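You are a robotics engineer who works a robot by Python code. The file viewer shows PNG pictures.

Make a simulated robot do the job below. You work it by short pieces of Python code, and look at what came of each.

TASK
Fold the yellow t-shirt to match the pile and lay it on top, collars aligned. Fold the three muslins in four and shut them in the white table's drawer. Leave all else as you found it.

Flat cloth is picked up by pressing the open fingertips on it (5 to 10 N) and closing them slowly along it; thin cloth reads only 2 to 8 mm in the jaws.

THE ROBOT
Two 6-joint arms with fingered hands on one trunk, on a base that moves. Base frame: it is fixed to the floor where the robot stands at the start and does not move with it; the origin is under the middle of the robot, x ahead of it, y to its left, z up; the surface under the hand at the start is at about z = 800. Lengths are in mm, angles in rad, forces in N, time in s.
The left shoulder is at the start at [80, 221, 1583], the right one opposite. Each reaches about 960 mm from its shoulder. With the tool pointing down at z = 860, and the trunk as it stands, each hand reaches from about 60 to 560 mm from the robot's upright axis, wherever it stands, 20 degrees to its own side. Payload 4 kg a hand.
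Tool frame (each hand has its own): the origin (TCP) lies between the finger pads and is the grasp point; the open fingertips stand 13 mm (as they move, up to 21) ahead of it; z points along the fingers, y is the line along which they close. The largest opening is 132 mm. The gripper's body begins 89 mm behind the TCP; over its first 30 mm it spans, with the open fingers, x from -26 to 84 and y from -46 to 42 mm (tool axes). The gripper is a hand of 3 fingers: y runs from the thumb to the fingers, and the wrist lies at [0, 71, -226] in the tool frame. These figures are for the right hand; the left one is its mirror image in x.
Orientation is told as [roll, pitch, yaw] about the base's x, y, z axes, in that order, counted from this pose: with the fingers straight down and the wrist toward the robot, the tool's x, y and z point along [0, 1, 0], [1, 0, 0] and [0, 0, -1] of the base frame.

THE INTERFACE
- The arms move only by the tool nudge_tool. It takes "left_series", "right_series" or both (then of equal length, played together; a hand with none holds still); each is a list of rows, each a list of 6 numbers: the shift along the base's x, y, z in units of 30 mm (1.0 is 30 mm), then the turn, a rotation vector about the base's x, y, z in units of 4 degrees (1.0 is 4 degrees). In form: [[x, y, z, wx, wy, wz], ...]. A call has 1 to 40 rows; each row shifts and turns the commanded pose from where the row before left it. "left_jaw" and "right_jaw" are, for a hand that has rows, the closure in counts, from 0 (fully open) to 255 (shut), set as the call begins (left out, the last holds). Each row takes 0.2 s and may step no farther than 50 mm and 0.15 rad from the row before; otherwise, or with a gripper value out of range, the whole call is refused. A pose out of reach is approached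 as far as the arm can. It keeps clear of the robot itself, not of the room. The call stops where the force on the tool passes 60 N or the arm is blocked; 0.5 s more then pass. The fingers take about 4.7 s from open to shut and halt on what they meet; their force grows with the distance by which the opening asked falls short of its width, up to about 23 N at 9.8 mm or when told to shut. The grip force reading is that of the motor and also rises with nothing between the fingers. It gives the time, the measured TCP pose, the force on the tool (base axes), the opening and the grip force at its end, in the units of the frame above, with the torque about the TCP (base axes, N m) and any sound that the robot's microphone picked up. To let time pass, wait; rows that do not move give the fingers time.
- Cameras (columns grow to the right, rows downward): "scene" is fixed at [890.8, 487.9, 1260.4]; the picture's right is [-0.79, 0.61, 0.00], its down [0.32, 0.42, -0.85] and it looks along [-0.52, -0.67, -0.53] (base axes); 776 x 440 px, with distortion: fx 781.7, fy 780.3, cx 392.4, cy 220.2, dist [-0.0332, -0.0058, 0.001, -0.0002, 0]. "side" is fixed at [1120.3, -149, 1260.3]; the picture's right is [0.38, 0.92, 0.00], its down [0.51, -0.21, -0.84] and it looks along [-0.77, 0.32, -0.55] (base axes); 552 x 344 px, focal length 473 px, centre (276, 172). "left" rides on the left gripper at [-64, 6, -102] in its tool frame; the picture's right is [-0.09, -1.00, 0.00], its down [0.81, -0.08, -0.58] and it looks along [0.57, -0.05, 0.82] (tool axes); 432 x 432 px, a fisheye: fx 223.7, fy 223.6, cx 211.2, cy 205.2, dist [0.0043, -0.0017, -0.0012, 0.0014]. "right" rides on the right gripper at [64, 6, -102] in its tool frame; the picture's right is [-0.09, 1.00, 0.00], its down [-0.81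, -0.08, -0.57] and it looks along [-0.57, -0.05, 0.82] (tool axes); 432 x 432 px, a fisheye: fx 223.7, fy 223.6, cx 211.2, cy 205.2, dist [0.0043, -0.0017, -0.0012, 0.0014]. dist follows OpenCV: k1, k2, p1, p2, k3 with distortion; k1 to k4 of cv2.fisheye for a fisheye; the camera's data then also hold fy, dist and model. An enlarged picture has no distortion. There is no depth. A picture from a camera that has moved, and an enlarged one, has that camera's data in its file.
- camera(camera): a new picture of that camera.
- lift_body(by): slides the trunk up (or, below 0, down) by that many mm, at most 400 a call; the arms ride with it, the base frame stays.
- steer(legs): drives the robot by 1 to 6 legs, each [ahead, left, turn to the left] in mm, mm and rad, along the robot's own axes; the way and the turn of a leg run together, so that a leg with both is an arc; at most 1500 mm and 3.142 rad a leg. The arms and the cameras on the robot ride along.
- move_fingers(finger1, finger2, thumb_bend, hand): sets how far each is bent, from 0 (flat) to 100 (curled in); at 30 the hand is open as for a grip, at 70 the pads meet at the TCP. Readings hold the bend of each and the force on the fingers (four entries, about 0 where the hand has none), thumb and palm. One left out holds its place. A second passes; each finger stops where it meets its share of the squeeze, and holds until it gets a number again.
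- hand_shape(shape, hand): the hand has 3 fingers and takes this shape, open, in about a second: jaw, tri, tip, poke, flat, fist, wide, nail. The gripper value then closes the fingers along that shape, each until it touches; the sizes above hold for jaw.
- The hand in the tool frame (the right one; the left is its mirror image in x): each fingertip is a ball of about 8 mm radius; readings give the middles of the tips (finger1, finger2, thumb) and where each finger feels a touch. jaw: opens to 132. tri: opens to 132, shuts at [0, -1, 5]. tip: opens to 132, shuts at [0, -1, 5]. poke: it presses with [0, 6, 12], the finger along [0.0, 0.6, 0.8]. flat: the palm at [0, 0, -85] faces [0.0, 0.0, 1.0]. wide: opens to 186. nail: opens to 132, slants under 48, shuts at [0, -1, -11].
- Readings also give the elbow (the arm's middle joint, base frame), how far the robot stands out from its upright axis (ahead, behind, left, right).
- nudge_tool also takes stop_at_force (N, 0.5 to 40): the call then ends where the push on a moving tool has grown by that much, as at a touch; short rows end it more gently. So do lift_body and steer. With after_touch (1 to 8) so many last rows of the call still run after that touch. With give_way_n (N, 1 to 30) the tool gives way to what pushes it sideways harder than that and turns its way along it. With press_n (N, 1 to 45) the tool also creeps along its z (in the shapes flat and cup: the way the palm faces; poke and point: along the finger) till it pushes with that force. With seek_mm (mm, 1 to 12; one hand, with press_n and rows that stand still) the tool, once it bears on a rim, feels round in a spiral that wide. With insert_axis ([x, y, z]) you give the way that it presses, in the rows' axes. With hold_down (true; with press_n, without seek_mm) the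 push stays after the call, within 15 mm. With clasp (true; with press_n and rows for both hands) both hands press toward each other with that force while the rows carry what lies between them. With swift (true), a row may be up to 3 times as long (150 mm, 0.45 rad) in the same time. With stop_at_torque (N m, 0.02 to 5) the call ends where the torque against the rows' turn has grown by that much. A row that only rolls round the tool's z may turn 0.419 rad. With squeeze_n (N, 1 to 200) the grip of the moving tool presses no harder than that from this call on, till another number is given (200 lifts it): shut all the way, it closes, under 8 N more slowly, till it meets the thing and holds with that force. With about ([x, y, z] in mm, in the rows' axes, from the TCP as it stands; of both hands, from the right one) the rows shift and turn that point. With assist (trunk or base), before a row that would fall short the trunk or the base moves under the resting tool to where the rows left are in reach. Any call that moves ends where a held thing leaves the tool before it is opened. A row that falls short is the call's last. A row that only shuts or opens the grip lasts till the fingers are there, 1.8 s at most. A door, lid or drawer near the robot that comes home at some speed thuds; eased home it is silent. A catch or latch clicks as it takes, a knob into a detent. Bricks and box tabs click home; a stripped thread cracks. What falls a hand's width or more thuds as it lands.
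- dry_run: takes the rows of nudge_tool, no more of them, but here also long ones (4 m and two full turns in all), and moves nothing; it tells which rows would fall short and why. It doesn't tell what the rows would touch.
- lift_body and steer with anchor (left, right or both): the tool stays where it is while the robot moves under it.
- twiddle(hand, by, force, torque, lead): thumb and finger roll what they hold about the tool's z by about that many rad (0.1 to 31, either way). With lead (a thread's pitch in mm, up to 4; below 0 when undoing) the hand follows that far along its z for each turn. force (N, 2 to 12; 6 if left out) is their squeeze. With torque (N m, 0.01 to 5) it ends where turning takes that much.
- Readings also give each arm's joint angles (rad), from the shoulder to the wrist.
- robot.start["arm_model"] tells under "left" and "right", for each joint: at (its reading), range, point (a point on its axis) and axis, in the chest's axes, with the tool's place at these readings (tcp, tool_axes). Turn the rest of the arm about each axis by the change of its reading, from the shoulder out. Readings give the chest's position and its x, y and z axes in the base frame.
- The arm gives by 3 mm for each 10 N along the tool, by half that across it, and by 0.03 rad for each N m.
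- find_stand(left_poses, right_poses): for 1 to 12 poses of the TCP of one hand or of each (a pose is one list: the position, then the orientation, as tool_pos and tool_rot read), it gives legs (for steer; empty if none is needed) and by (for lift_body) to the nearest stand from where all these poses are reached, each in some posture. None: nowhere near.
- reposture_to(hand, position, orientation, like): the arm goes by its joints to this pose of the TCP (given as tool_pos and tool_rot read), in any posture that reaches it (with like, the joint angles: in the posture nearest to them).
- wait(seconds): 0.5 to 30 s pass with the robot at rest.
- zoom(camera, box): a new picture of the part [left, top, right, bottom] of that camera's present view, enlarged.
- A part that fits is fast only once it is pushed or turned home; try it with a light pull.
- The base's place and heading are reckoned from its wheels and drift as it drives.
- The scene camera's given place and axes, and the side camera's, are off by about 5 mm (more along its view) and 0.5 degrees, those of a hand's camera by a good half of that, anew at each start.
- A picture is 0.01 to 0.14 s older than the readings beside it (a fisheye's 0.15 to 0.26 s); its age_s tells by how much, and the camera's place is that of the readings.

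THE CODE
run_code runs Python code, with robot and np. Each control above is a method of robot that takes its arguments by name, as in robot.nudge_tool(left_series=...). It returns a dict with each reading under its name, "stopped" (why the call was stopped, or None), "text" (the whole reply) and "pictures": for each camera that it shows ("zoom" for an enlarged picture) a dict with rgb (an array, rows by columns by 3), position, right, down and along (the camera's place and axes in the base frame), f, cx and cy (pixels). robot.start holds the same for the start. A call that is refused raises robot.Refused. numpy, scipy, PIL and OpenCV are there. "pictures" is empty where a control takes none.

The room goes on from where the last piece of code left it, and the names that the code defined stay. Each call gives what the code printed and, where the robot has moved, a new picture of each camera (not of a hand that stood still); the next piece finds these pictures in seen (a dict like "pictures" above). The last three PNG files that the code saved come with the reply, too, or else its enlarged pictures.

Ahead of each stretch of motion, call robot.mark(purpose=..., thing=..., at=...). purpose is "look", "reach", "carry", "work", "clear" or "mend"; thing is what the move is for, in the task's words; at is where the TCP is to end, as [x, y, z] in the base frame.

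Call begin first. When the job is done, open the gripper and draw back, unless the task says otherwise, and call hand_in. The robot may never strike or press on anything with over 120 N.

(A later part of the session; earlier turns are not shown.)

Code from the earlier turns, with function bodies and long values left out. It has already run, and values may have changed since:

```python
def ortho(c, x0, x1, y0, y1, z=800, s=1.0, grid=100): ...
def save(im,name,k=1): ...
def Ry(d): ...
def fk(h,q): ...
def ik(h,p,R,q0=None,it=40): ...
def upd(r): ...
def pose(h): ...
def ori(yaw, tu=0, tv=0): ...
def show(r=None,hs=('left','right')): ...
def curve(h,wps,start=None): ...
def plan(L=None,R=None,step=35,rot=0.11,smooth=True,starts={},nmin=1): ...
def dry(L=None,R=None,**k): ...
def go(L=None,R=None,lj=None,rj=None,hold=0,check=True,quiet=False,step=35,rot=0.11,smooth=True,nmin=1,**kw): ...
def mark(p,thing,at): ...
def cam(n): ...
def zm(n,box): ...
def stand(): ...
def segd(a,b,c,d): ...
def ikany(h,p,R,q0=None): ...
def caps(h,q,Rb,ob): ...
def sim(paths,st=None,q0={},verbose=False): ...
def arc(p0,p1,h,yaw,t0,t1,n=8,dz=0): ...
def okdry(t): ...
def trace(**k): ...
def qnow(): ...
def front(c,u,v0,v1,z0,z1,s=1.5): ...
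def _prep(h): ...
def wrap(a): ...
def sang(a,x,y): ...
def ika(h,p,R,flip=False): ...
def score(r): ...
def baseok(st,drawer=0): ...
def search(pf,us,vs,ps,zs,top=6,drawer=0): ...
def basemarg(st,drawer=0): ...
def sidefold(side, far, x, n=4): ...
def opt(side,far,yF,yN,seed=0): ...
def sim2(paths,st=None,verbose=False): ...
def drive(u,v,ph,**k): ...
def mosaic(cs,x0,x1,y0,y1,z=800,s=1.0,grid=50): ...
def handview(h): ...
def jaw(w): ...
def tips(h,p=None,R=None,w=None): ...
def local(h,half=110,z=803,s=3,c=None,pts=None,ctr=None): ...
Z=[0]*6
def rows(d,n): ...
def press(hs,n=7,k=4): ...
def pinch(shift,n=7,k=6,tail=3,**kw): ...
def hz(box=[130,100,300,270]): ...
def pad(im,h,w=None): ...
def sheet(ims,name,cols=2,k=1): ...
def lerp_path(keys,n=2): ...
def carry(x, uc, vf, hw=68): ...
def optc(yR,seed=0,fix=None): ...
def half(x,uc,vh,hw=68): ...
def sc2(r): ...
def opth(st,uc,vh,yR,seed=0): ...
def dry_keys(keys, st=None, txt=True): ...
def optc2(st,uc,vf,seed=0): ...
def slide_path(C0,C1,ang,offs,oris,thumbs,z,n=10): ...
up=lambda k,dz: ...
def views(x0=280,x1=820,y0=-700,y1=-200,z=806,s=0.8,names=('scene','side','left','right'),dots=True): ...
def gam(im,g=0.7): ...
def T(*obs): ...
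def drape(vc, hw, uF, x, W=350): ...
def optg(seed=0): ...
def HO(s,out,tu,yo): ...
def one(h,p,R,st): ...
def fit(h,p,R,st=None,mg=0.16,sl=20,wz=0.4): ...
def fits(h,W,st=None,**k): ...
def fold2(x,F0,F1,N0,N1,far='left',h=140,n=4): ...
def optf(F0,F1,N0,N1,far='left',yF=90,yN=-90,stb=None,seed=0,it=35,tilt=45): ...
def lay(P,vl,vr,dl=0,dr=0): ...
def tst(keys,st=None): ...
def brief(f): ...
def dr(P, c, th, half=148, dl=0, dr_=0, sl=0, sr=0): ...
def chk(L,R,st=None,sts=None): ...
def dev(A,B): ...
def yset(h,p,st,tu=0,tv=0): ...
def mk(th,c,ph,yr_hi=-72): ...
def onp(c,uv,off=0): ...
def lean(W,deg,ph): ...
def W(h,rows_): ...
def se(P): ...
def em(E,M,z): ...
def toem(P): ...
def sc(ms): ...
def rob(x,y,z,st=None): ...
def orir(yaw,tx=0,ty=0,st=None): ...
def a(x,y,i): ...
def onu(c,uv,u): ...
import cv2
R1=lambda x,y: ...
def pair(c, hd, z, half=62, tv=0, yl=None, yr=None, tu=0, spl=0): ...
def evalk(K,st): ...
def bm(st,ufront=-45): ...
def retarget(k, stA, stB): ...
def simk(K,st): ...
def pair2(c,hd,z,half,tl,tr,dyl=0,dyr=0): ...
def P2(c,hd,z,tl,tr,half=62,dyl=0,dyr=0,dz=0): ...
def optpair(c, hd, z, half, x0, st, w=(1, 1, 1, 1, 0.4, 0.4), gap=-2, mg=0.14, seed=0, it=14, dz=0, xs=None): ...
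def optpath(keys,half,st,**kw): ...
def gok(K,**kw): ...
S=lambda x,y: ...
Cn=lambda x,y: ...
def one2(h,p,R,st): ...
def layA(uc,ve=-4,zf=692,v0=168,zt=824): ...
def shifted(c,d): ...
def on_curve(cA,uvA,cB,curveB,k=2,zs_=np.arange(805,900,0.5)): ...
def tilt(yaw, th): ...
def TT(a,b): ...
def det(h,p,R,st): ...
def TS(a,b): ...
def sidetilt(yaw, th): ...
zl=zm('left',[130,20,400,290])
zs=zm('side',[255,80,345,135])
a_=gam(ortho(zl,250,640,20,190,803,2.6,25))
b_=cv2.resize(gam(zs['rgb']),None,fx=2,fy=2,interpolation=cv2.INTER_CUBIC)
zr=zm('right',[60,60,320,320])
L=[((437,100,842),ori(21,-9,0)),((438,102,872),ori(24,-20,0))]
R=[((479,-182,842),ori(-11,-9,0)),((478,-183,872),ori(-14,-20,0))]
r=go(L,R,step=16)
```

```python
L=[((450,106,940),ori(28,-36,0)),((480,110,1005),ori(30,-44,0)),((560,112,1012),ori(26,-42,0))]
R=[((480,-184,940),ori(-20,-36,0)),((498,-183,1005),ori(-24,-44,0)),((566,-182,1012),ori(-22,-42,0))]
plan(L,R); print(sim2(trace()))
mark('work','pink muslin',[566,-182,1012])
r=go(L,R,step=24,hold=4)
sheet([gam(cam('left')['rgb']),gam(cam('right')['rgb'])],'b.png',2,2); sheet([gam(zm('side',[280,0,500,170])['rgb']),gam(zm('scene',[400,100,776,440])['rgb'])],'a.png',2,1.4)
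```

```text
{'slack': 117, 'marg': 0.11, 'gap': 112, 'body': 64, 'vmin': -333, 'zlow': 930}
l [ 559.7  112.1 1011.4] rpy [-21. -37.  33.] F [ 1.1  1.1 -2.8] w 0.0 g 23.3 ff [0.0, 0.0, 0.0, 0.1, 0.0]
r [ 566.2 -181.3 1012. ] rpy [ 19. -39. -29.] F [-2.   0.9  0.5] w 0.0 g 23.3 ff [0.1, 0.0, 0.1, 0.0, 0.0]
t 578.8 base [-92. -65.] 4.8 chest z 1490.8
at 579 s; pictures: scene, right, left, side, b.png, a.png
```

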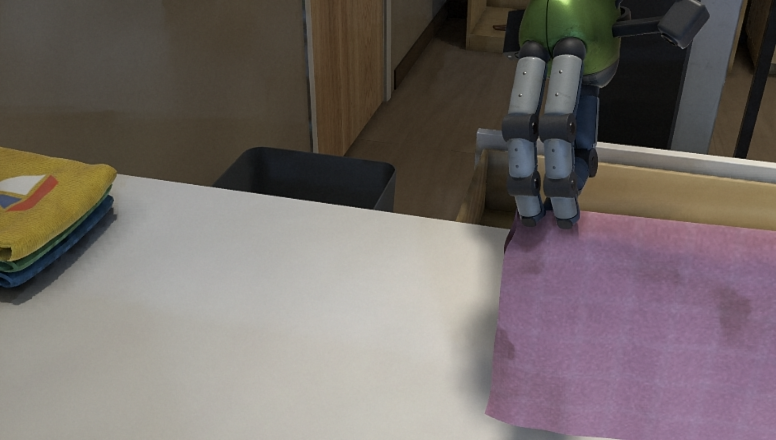

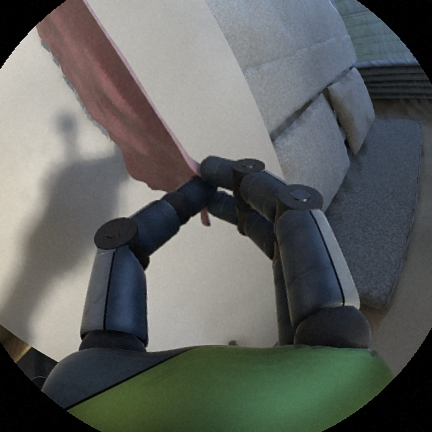

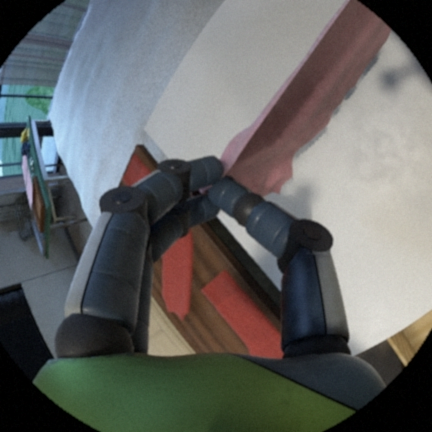

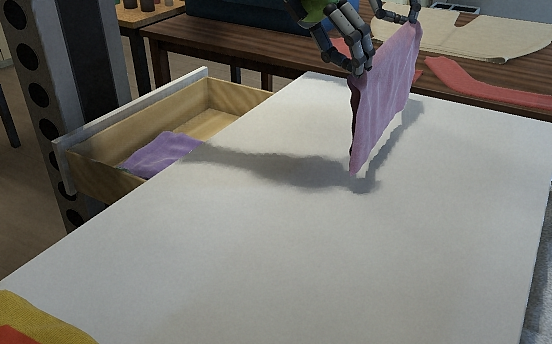

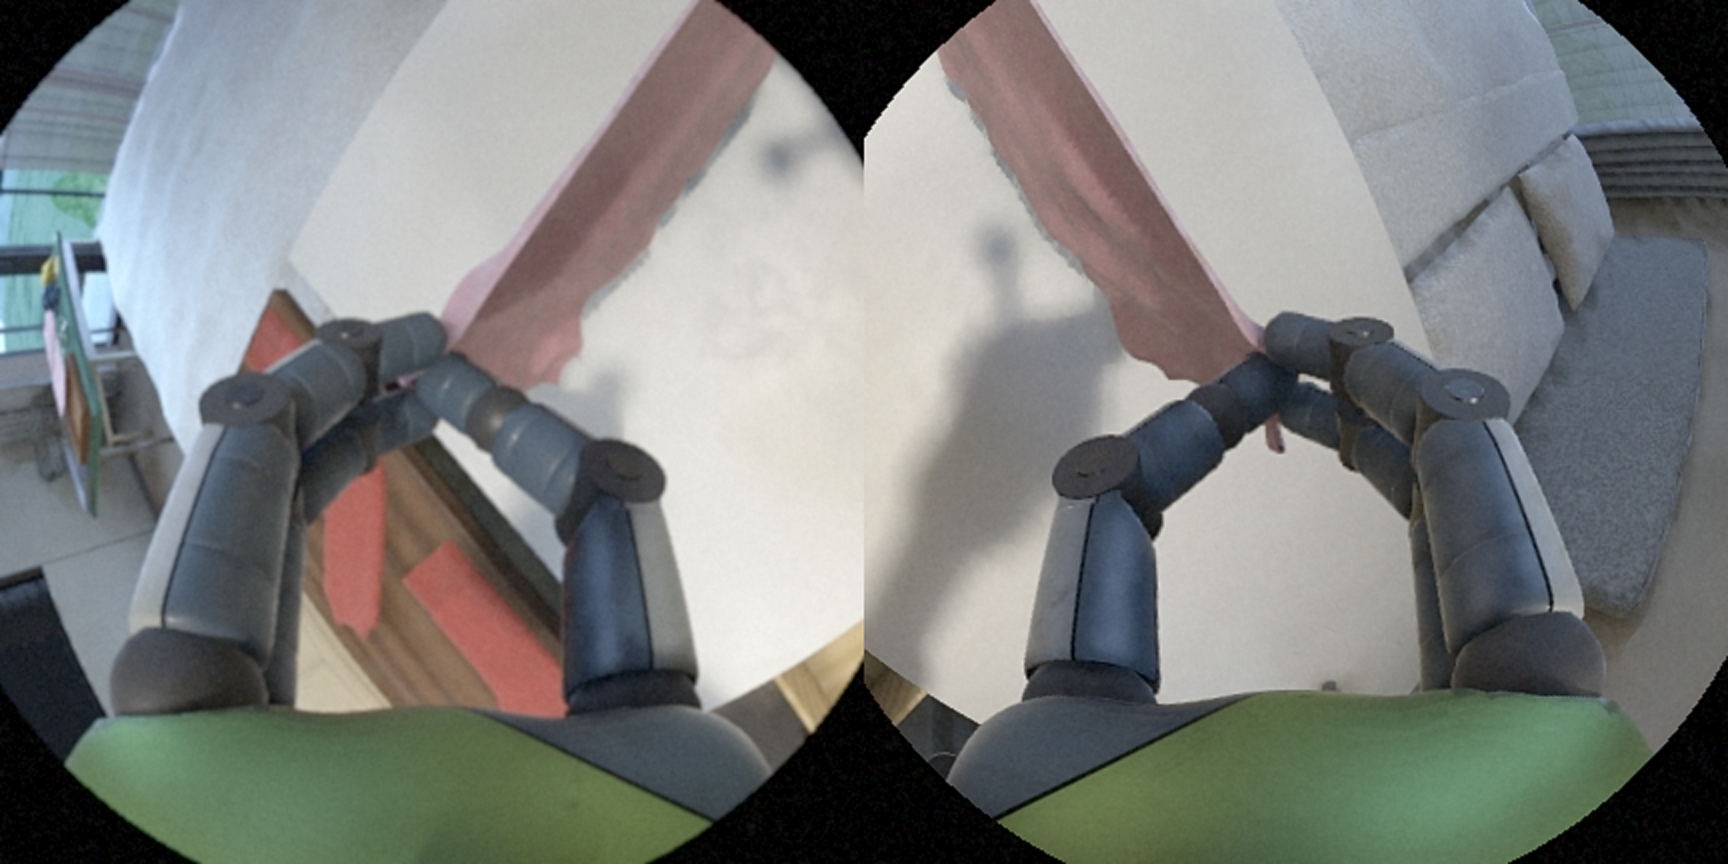

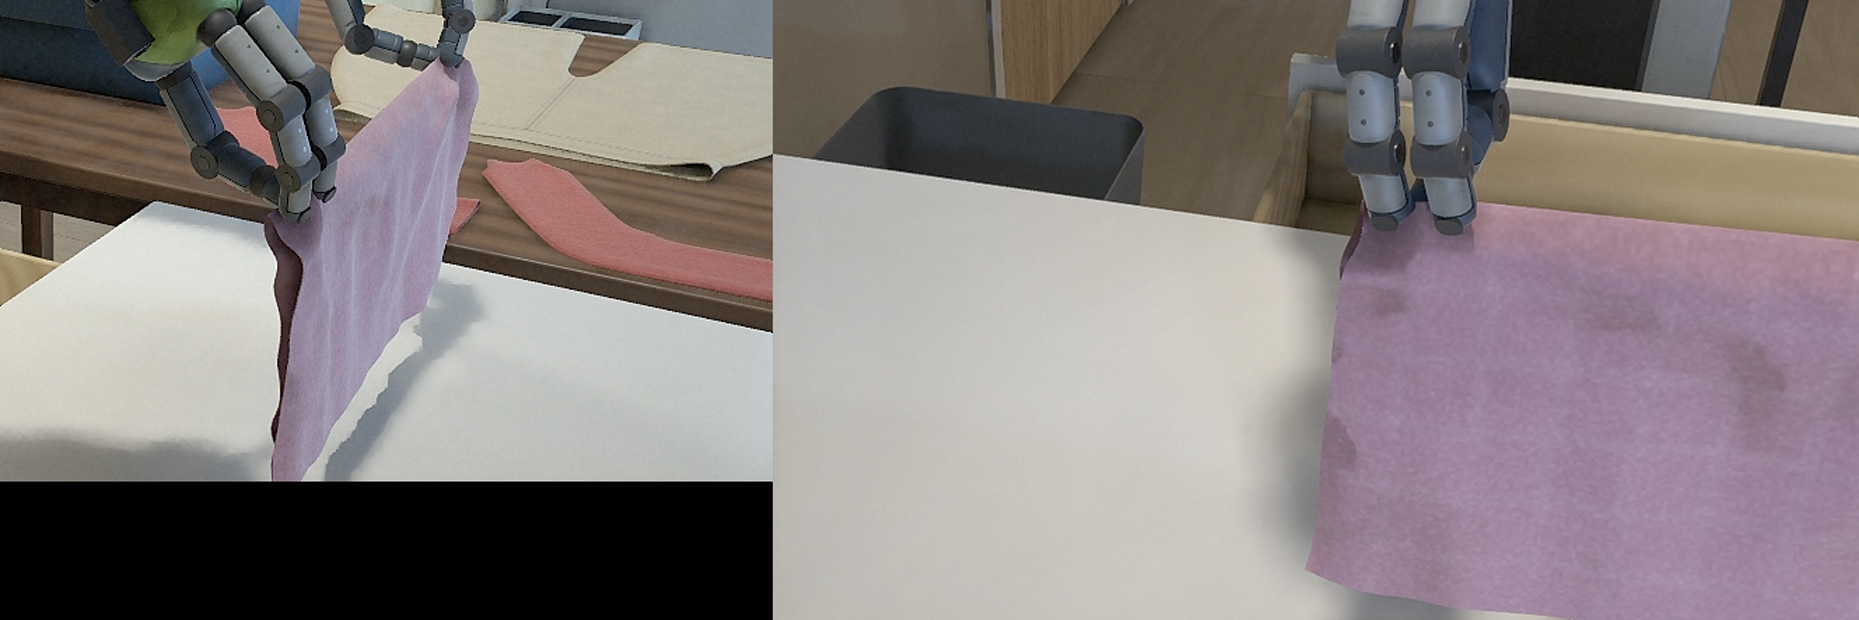

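```python
zs=zm('side',[375,80,430,130]); zs2=zm('side',[330,140,385,185]); zl=zm('left',[225,120,320,215])
sheet([gam(zs['rgb']),gam(zs2['rgb']),gam(zl['rgb'])],'a.png',3,1.2)
cs=cam('scene'); cd=cam('side'); print(T((cs,(485,413)),(cd,(349,171))))
```

```text
[ 587. -188.  841.] [5.5, 5.5]
[ 586.70826062 -188.26786981  841.08480799]
at 579 s; pictures: a.png
```

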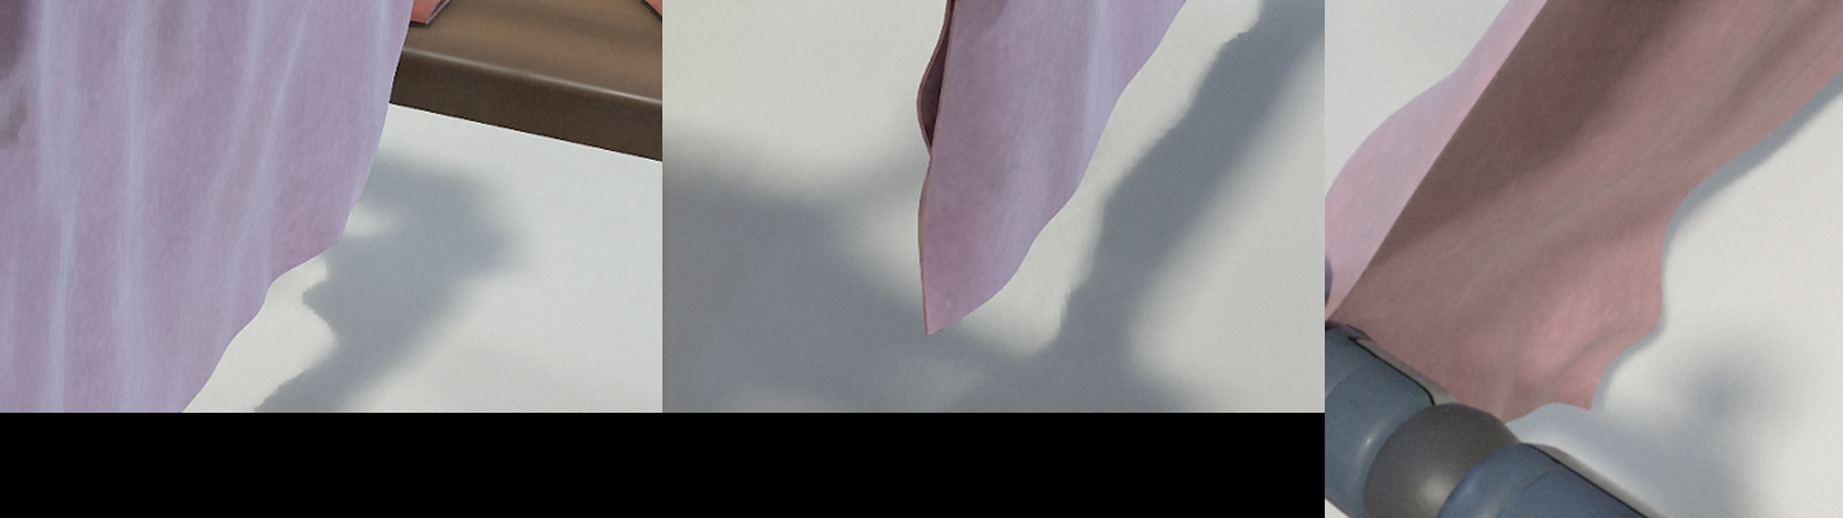

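```python
zl=zm('left',[200,40,400,230]); zr=zm('right',[50,50,240,230])
sheet([gam(ortho(zl,500,640,-40,170,835,4,25)),gam(ortho(zr,500,640,-240,-30,835,4,25))],'a.png',2,1)
```

```text
at 579 s; pictures: a.png
```

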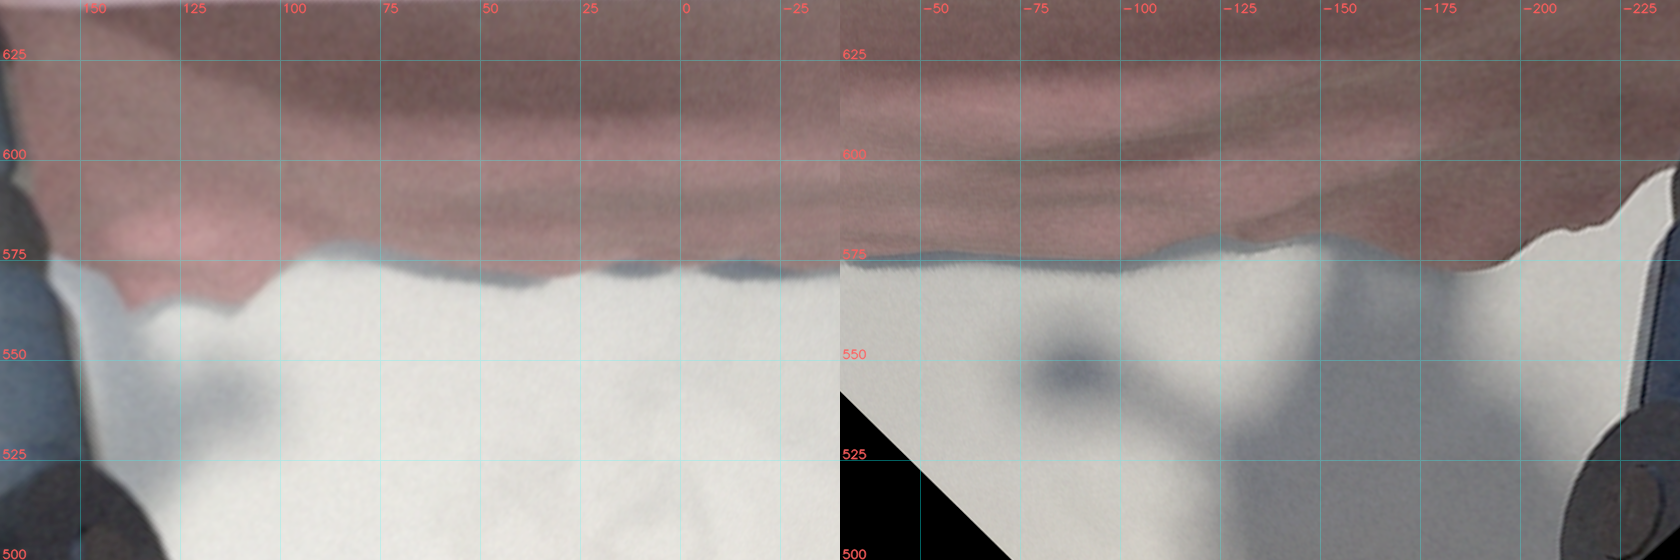

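```python
keys=[(552,975,-40),(520,958,-39),(475,948,-38),(415,908,-35),(358,862,-30),(318,833,-26)]
L=[((u_,112,z_),ori(22,tu,0)) for u_,z_,tu in keys]; R=[((u_+2,-182,z_),ori(-20,tu,0)) for u_,z_,tu in keys]
plan(L,R); print(sim2(trace()))
mark('work','pink muslin',[320,-182,833])
r=go(L,R,step=20)
vs=views(250,560,-250,200,806,1.4,('side','left','right'))
sheet([gam(i) for i in vs],'a.png',3,1); save(gam(zm('side',[190,60,400,200])['rgb']),'b.png',2)
```

```text
{'slack': 149, 'marg': 0.19, 'gap': 119, 'body': 51, 'vmin': -348, 'zlow': 888}
l [318.7 111.7 833.5] rpy [-10. -24.  24.] F [ 0.8  0.  -1.5] w 0.0 g 23.1 ff [0.1, 0.1, 0.0, 0.0, 0.0]
r [ 319.9 -182.2  833. ] rpy [ 10. -24. -22.] F [-1.3  1.  -0.1] w 0.0 g 22.8 ff [0.0, 0.0, 0.0, 0.0, 0.1]
t 582.8 base [-92. -65.] 4.8 chest z 1490.8
at 583 s; pictures: scene, right, left, side, a.png, b.png
```

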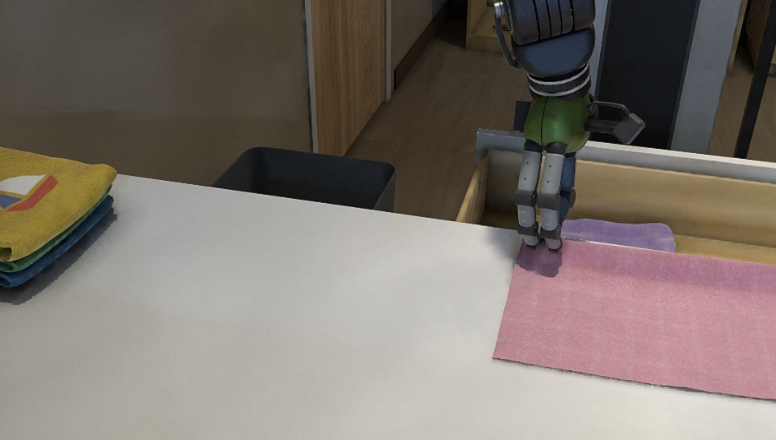

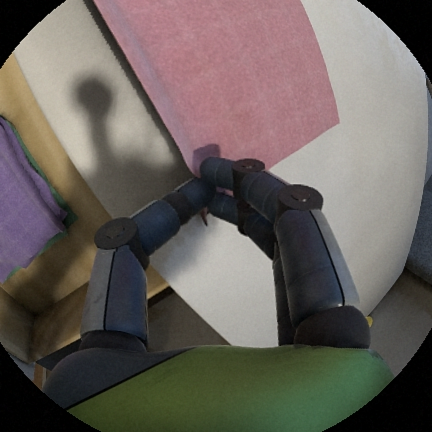

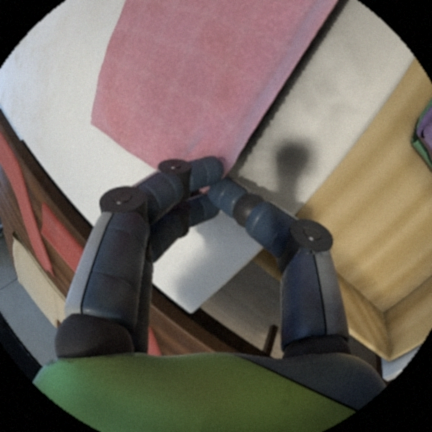

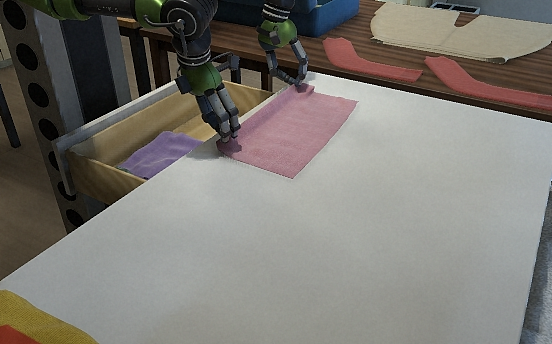

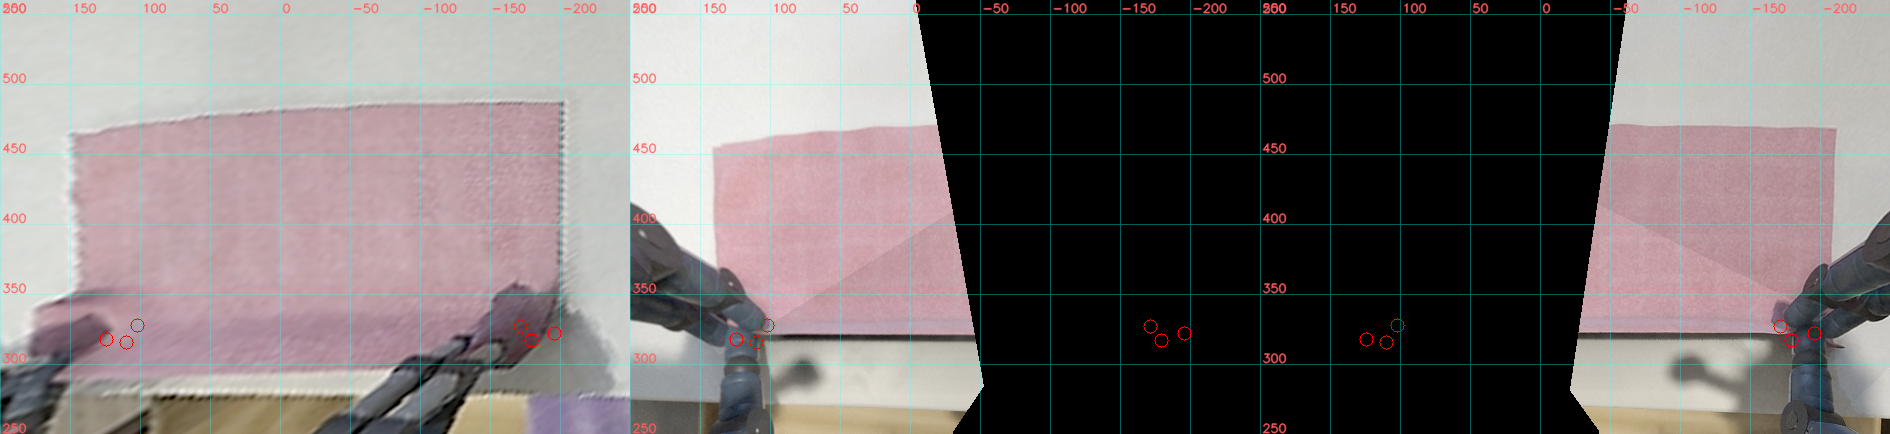

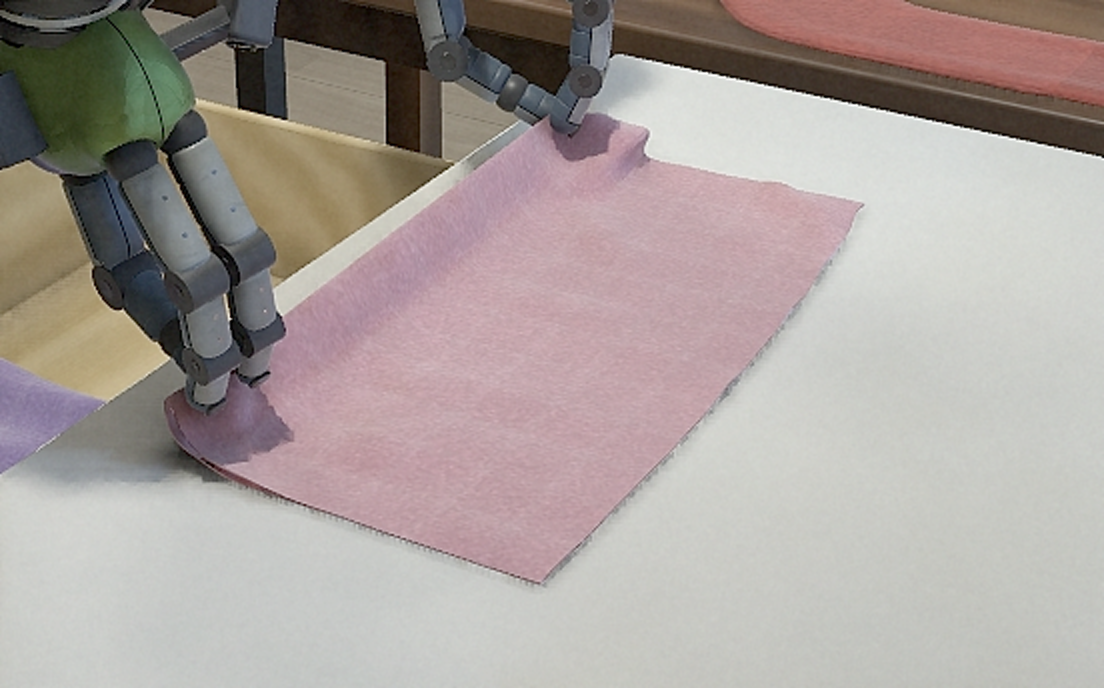

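```python
st=stand()
Kp=optpath([((386,-35),0,885,(-6,0,4,0,6,0))],61,st,gap=2)
L=[((300,112,838),ori(22,-26,0)),((292,108,872),ori(35,-22,0)),((298,70,900),ori(65,-14,0)),((315,10,897),ori(88,-9,0)),Kp[0][0]]
R=[((302,-182,838),ori(-20,-26,0)),((296,-182,872),ori(-32,-22,0)),((380,-165,900),ori(-60,-10,0)),((442,-95,897),ori(-82,2,0)),Kp[0][1]]
plan(L,R); print(sim2(trace()))
mark('clear','pink muslin',[296,-182,872])
r=upd(robot.nudge_tool(left_series=[Z]*4,right_series=[Z]*4,left_jaw=jaw(28),right_jaw=jaw(28)))
mark('reach','pink muslin',[446,-35,820])
r=go(L,R,step=28)
vs=views(250,560,-250,200,806,1.4,('side','left','right'))
sheet([gam(i) for i in vs],'a.png',3,1); save(gam(zm('side',[190,60,400,200])['rgb']),'b.png',2)
```

```text
(386, -35) 0 885 [-6.  0.  4.  0.  6.  0.] 0 [  0.6  101.13 104.59] 2
{'slack': 101, 'marg': 0.18, 'gap': 2, 'body': 50, 'vmin': -353, 'zlow': 888}
l [325.1 -35.2 885. ] rpy [-6.  1. 96.] F [ 0.5  0.6 -0.3] w 30.2 g 0.1 ff [0.0, 0.1, 0.1, 0.1, 0.1]
r [447.1 -34.6 884. ] rpy [ -4.  -0. -90.] F [-0.9 -0.5 -0.3] w 28.6 g 0.0 ff [0.1, 0.0, 0.1, 0.0, 0.0]
t 587.8 base [-92. -65.] 4.8 chest z 1490.8
at 588 s; pictures: scene, right, left, side, a.png, b.png
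```

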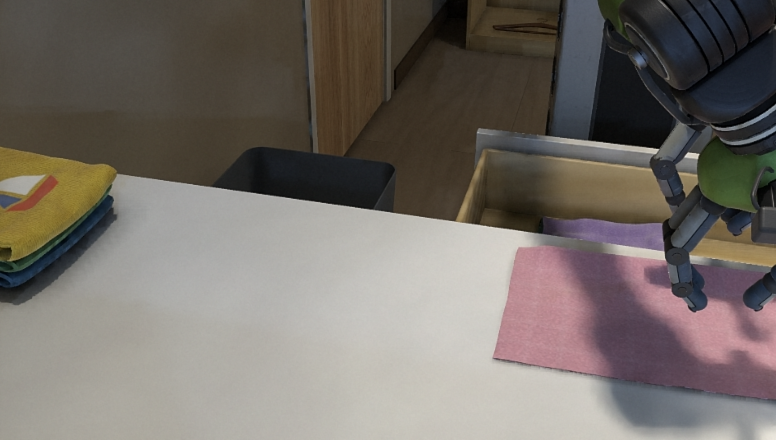

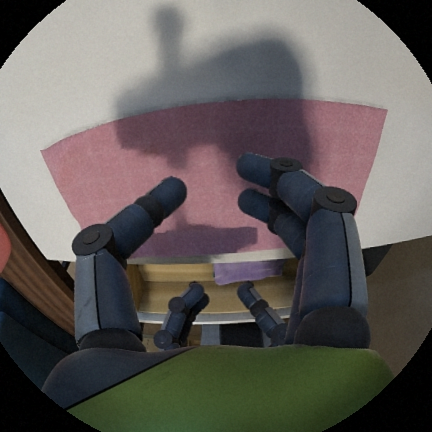

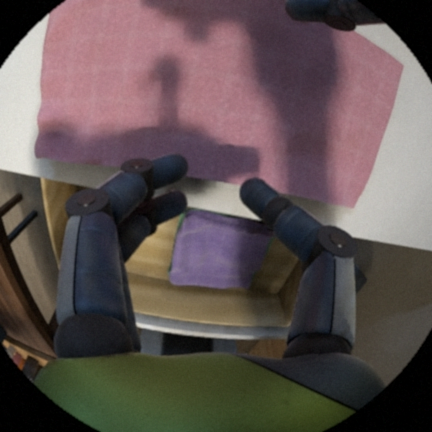

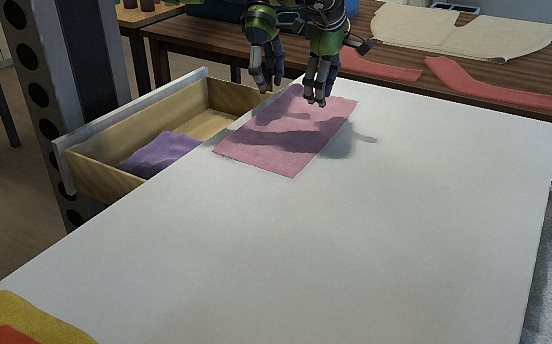

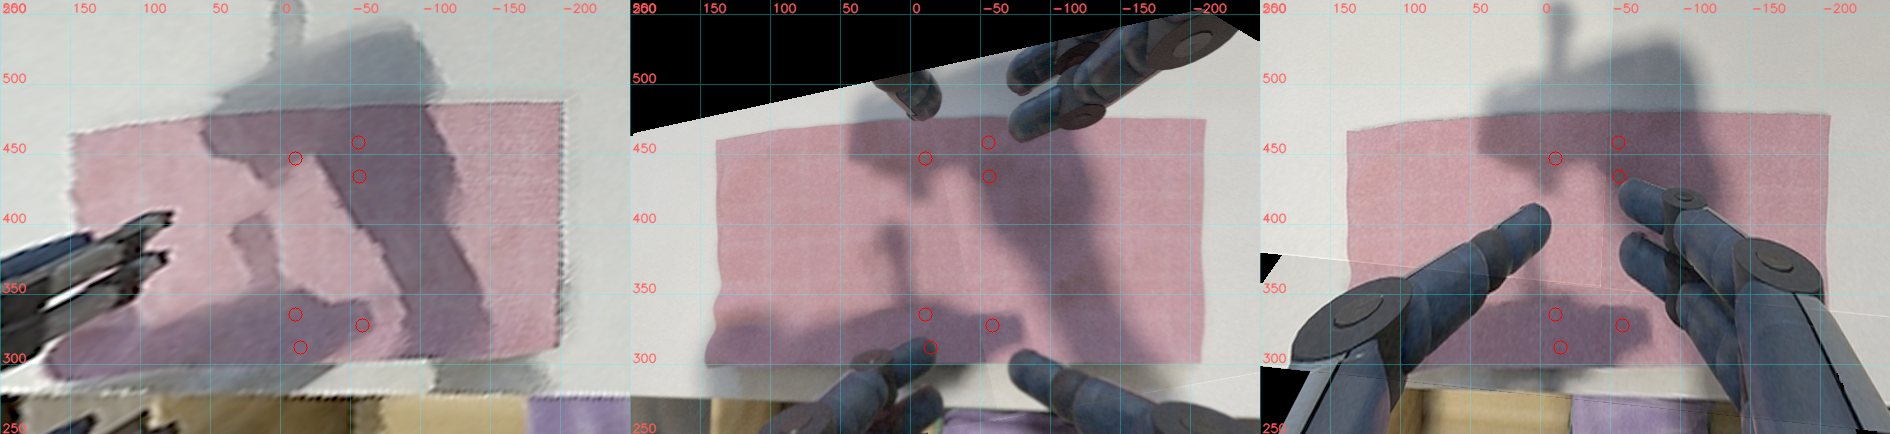

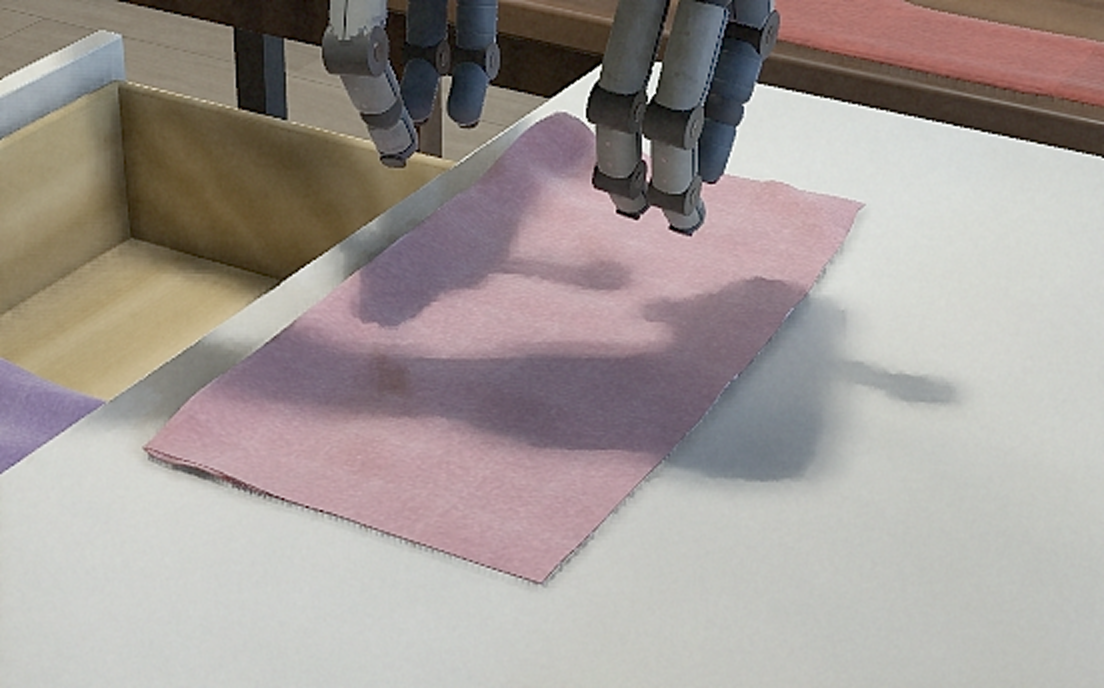

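```python
kk=P2((387.5,-35),0,823,(-4,0),(3.5,0),60.5,6,0); print(simk([kk],stand()))
r=gok([kk],step=20)
r=press(['left','right'],7,4); show(r)
sheet([gam(local('left',60,806,5)),gam(local('right',60,806,5))],'a.png',2,1)
```

```text
{'slack': 62, 'marg': 0.76, 'gap': -4, 'body': 56, 'vmin': -333, 'zlow': 890}
{'slack': 62, 'marg': 0.6, 'gap': -4, 'body': 56, 'vmin': -333, 'zlow': 890}
l [326.5 -35.  822.8] rpy [-4.  0. 96.] F [0.5 0.7 0.1] w 30.2 g 0.1 ff [0.0, 0.0, 0.0, 0.1, 0.0]
r [447.9 -36.1 823.2] rpy [ -4.   0. -90.] F [-0.5 -0.2 -0.8] w 28.6 g 0.0 ff [0.0, 0.1, 0.1, 0.0, 0.1]
t 589.1 base [-92. -65.] 4.8 chest z 1490.8 
l [327.4 -34.8 814.8] rpy [-4.  0. 96.] F [-0.1  1.7  5.1] w 26.0 g 2.2 ff [0.0, 0.0, 0.1, 0.1, 0.1]
r [448.  -35.3 815.4] rpy [ -3.  -0. -90.] F [-2.4 -2.7  9.9] w 29.4 g 0.1 ff [0.0, 0.0, 0.0, 0.0, 0.0]
t 590.5 base [-92. -65.] 4.8 chest z 1491.0
at 590 s; pictures: scene, right, left, side, a.png
```

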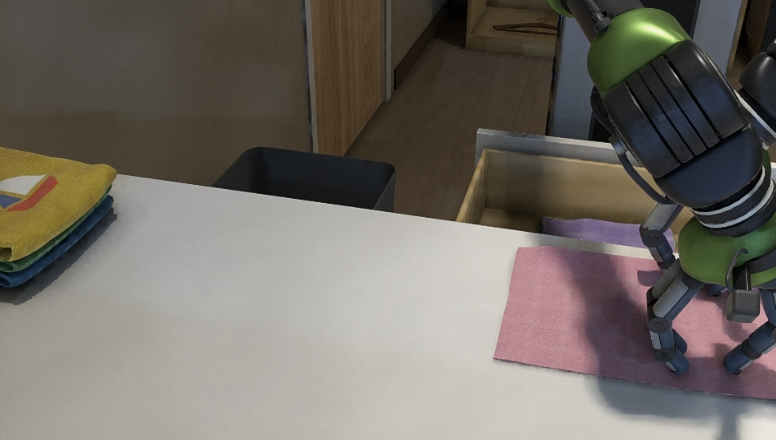

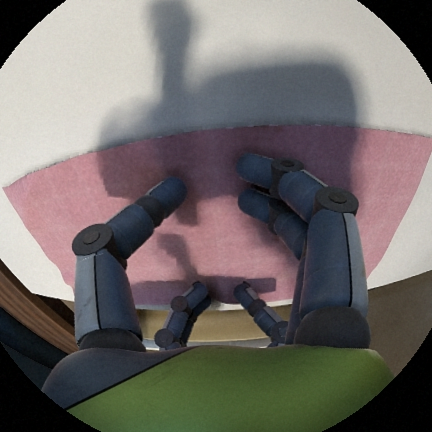

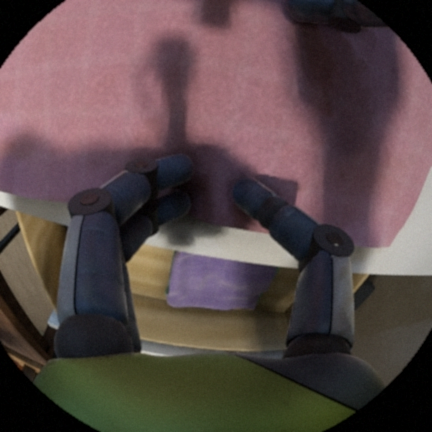

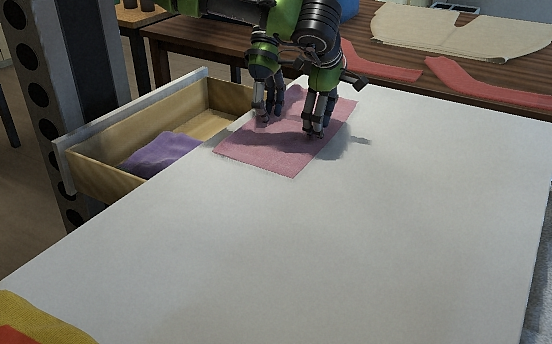

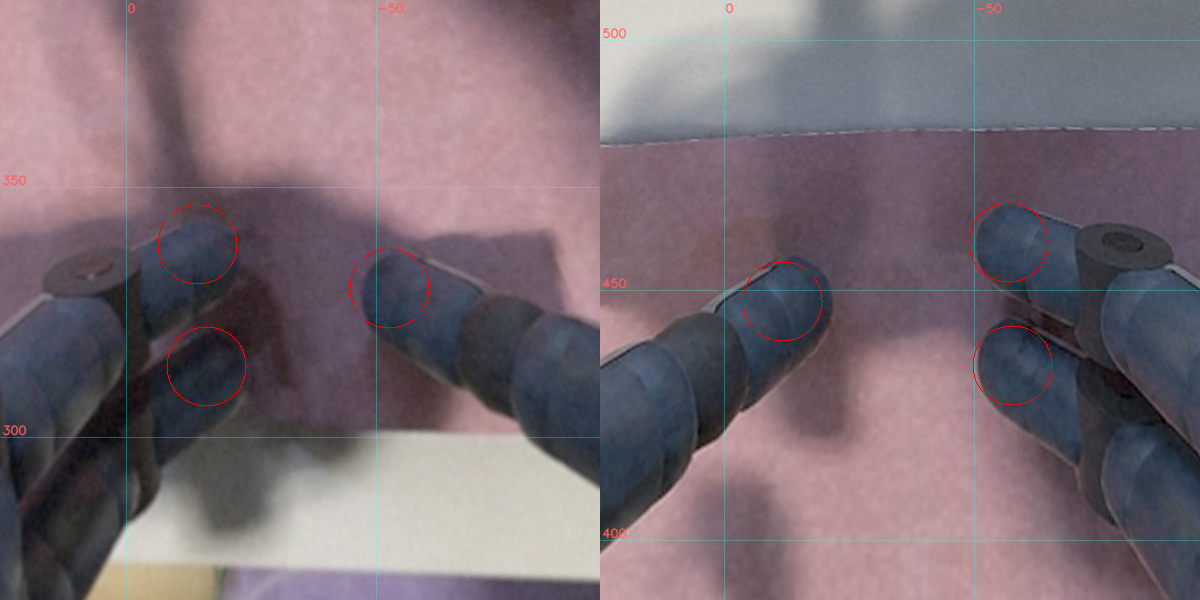

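```python
r=pinch({'left':(0,0,0),'right':(0,0,0)},k=2,tail=7); show(r)
mark('work','pink muslin',[448,-35,870])
kk=P2((387.5,-35),0,870,(-5,0),(4,0),60,4,0)
r=gok([kk],step=16)
sheet([gam(cam('left')['rgb']),gam(cam('right')['rgb'])],'b.png',2,2); sheet([gam(zm('side',[200,60,400,200])['rgb']),gam(zm('scene',[480,220,776,420])['rgb'])],'a.png',2,1.4)
```

```text
l [328.5 -35.4 812.9] rpy [-4.  0. 96.] F [2.6 0.8 7.7] w 8.1 g 23.2 ff [0.0, 0.0, 0.1, 0.0, 0.0]
r [446.6 -35.1 814.7] rpy [ -4.   0. -90.] F [-3.6 -1.2  7.6] w 0.0 g 23.0 ff [0.0, 0.0, 0.0, 0.1, 0.0]
t 594.2 base [-92. -65.] 4.8 chest z 1490.9 
{'slack': 57, 'marg': 0.64, 'gap': -6, 'body': 56, 'vmin': -333, 'zlow': 880}
l [327.2 -33.9 867.1] rpy [-5.  1. 94.] F [ 3.8  1.4 -0.9] w 7.3 g 23.0 ff [0.0, 0.1, 0.0, 0.1, 0.0]
r [446.4 -35.5 866.2] rpy [ -4.   0. -90.] F [-4.6 -0.5 -1. ] w 0.0 g 23.1 ff [0.0, 0.0, 0.0, 0.0, 0.0]
t 595.6 base [-92. -65.] 4.8 chest z 1490.8
at 596 s; pictures: scene, right, left, side, b.png, a.png
```

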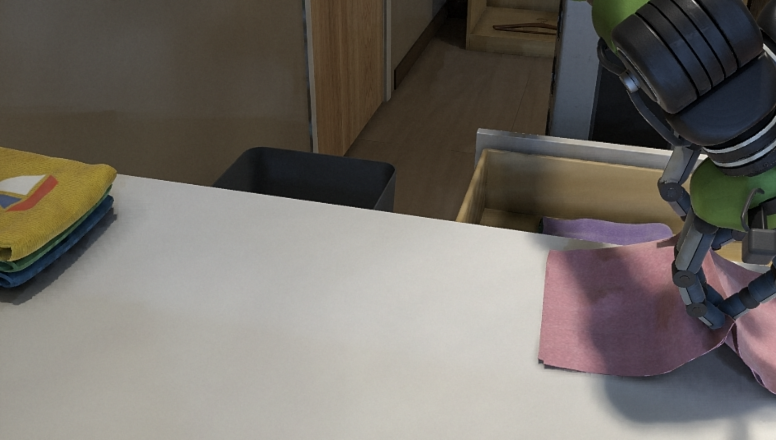

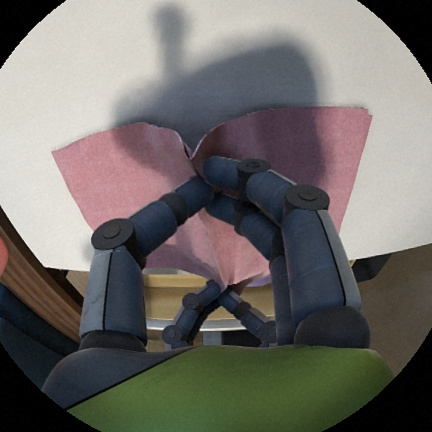

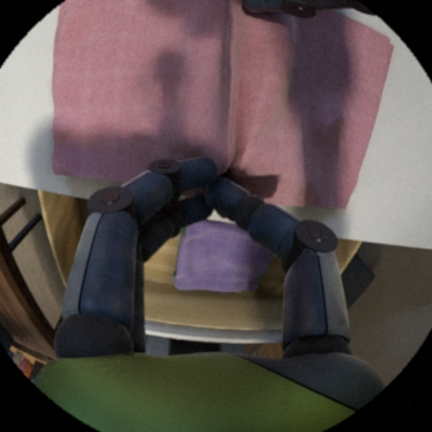

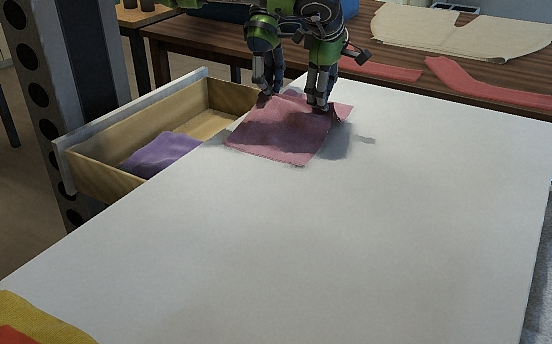

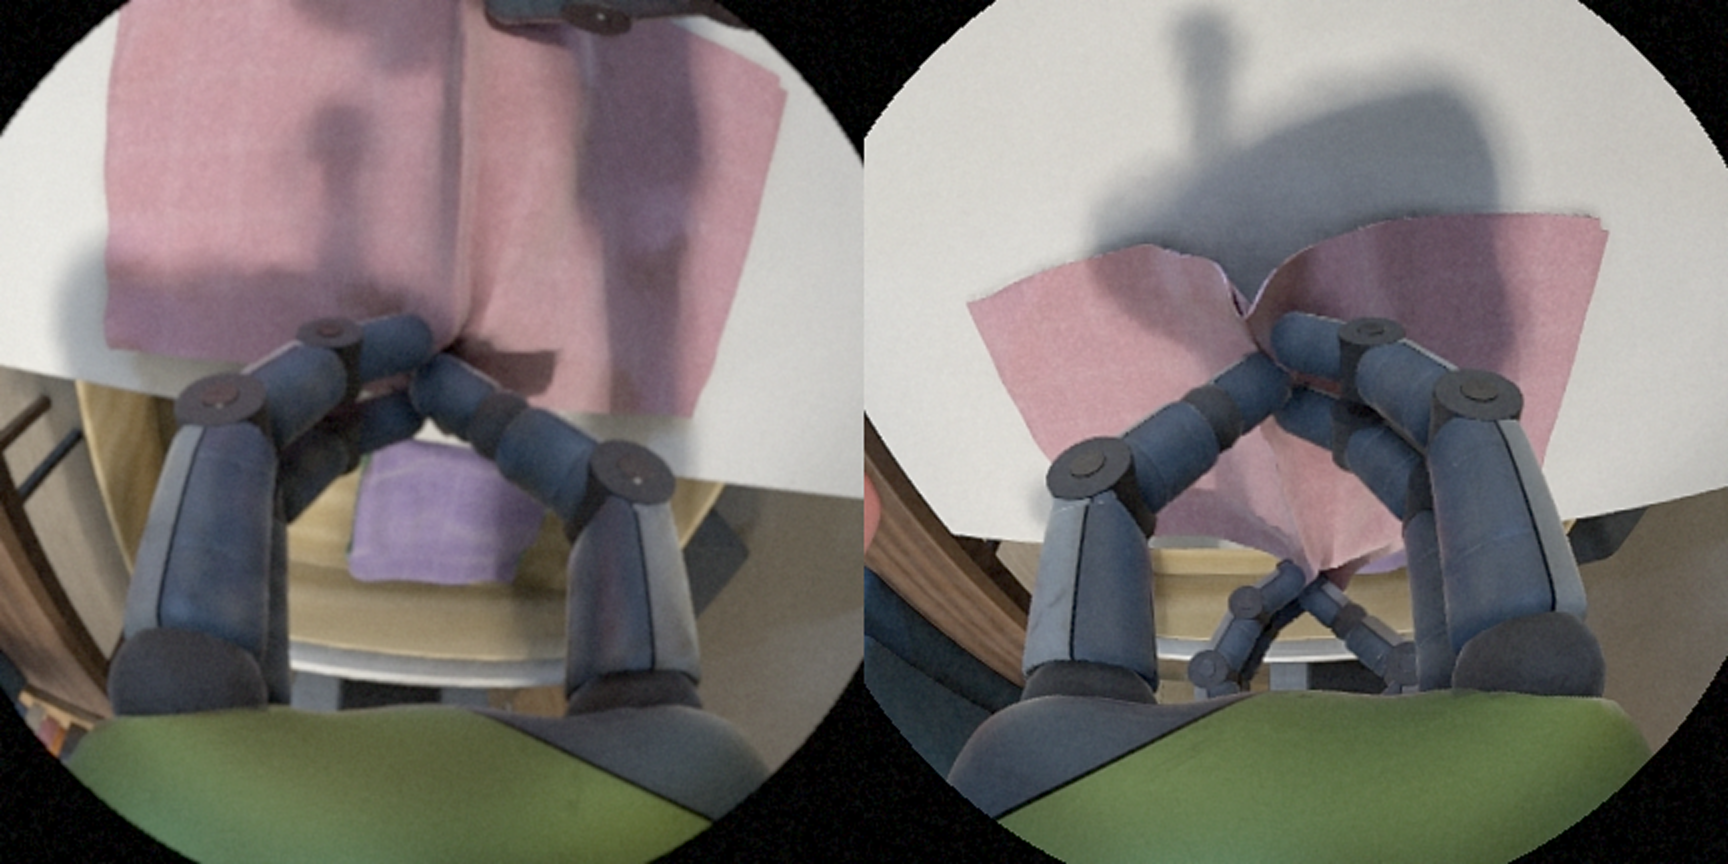

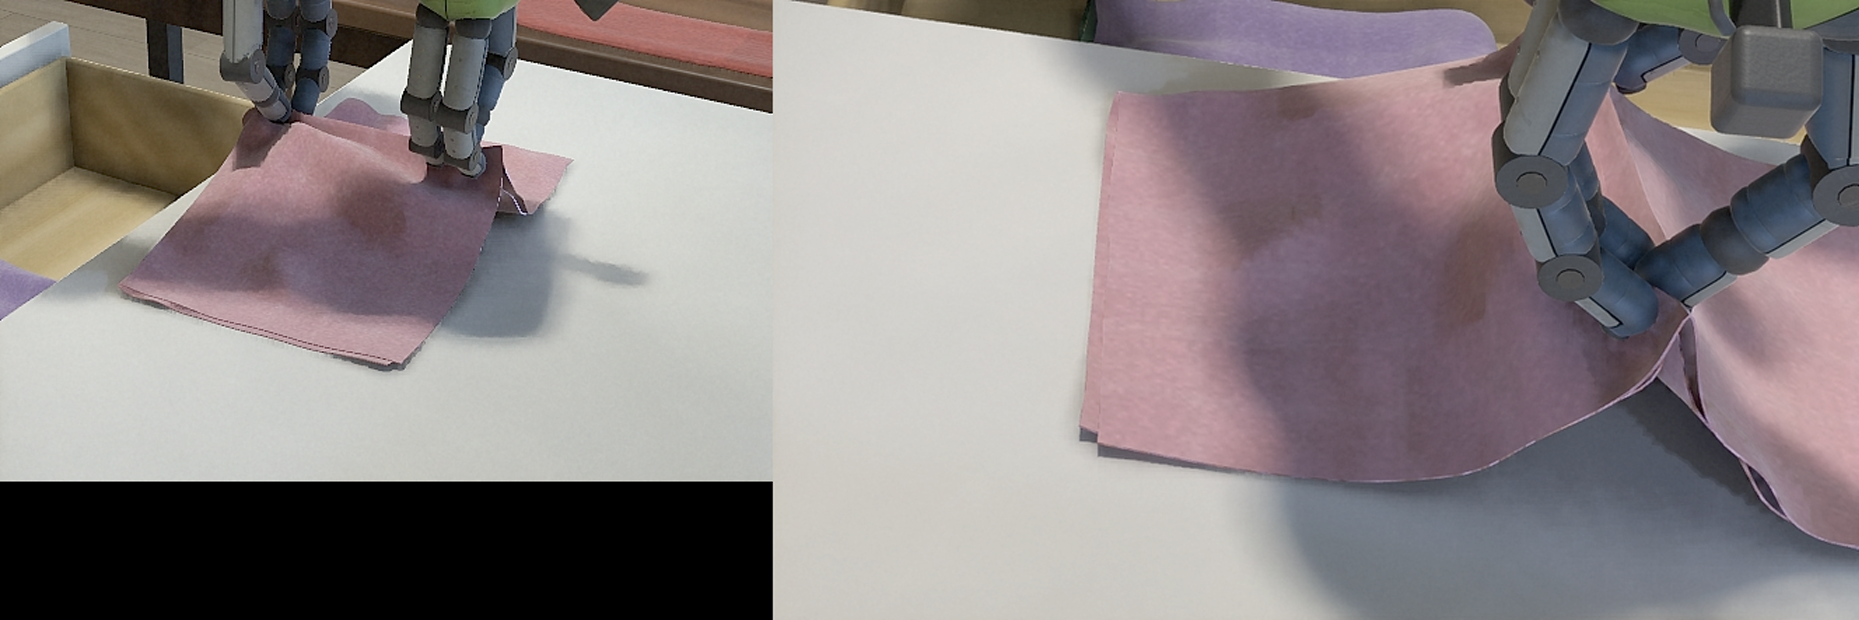

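```python
st=stand(); hf=58.8
K=optpath([((385,-35),0,940,(-8,0,0,0,3,0)),((378,-35),0,1008,(-12,0,-3,0,2,0))],hf,st,gap=-4)
mark('work','pink muslin',[437,-35,1008])
r=gok(K,step=22,hold=3)
sheet([gam(cam('left')['rgb']),gam(cam('right')['rgb'])],'b.png',2,2); sheet([gam(zm('side',[220,0,400,150])['rgb']),gam(zm('scene',[560,60,776,380])['rgb'])],'a.png',2,1.4)
```

```text
(385, -35) 0 940 [-9.  0.  0. -1.  4.  2.] 0.01 [  0.5  145.89 103.69] -4
(378, -35) 0 1008 [-13.   0.  -2.   0.   3.   1.] 0.01 [  0.38 195.1  101.85] -1
{'slack': 90, 'marg': 0.38, 'gap': -4, 'body': 56, 'vmin': -333, 'zlow': 933}
l [ 319.   -35.6 1007.8] rpy [-13.   1.  92.] F [ 4.7  1.4 -1.3] w 7.0 g 23.0 ff [0.1, 0.1, 0.0, 0.1, 0.0]
r [ 437.5  -34.6 1007.7] rpy [  2.   0. -89.] F [-4.4 -0.8 -0.8] w 0.0 g 23.6 ff [0.0, 0.2, 0.0, 0.0, 0.0]
t 597.9 base [-92. -65.] 4.8 chest z 1490.8
at 600 s; pictures: scene, right, left, side, b.png, a.png
```

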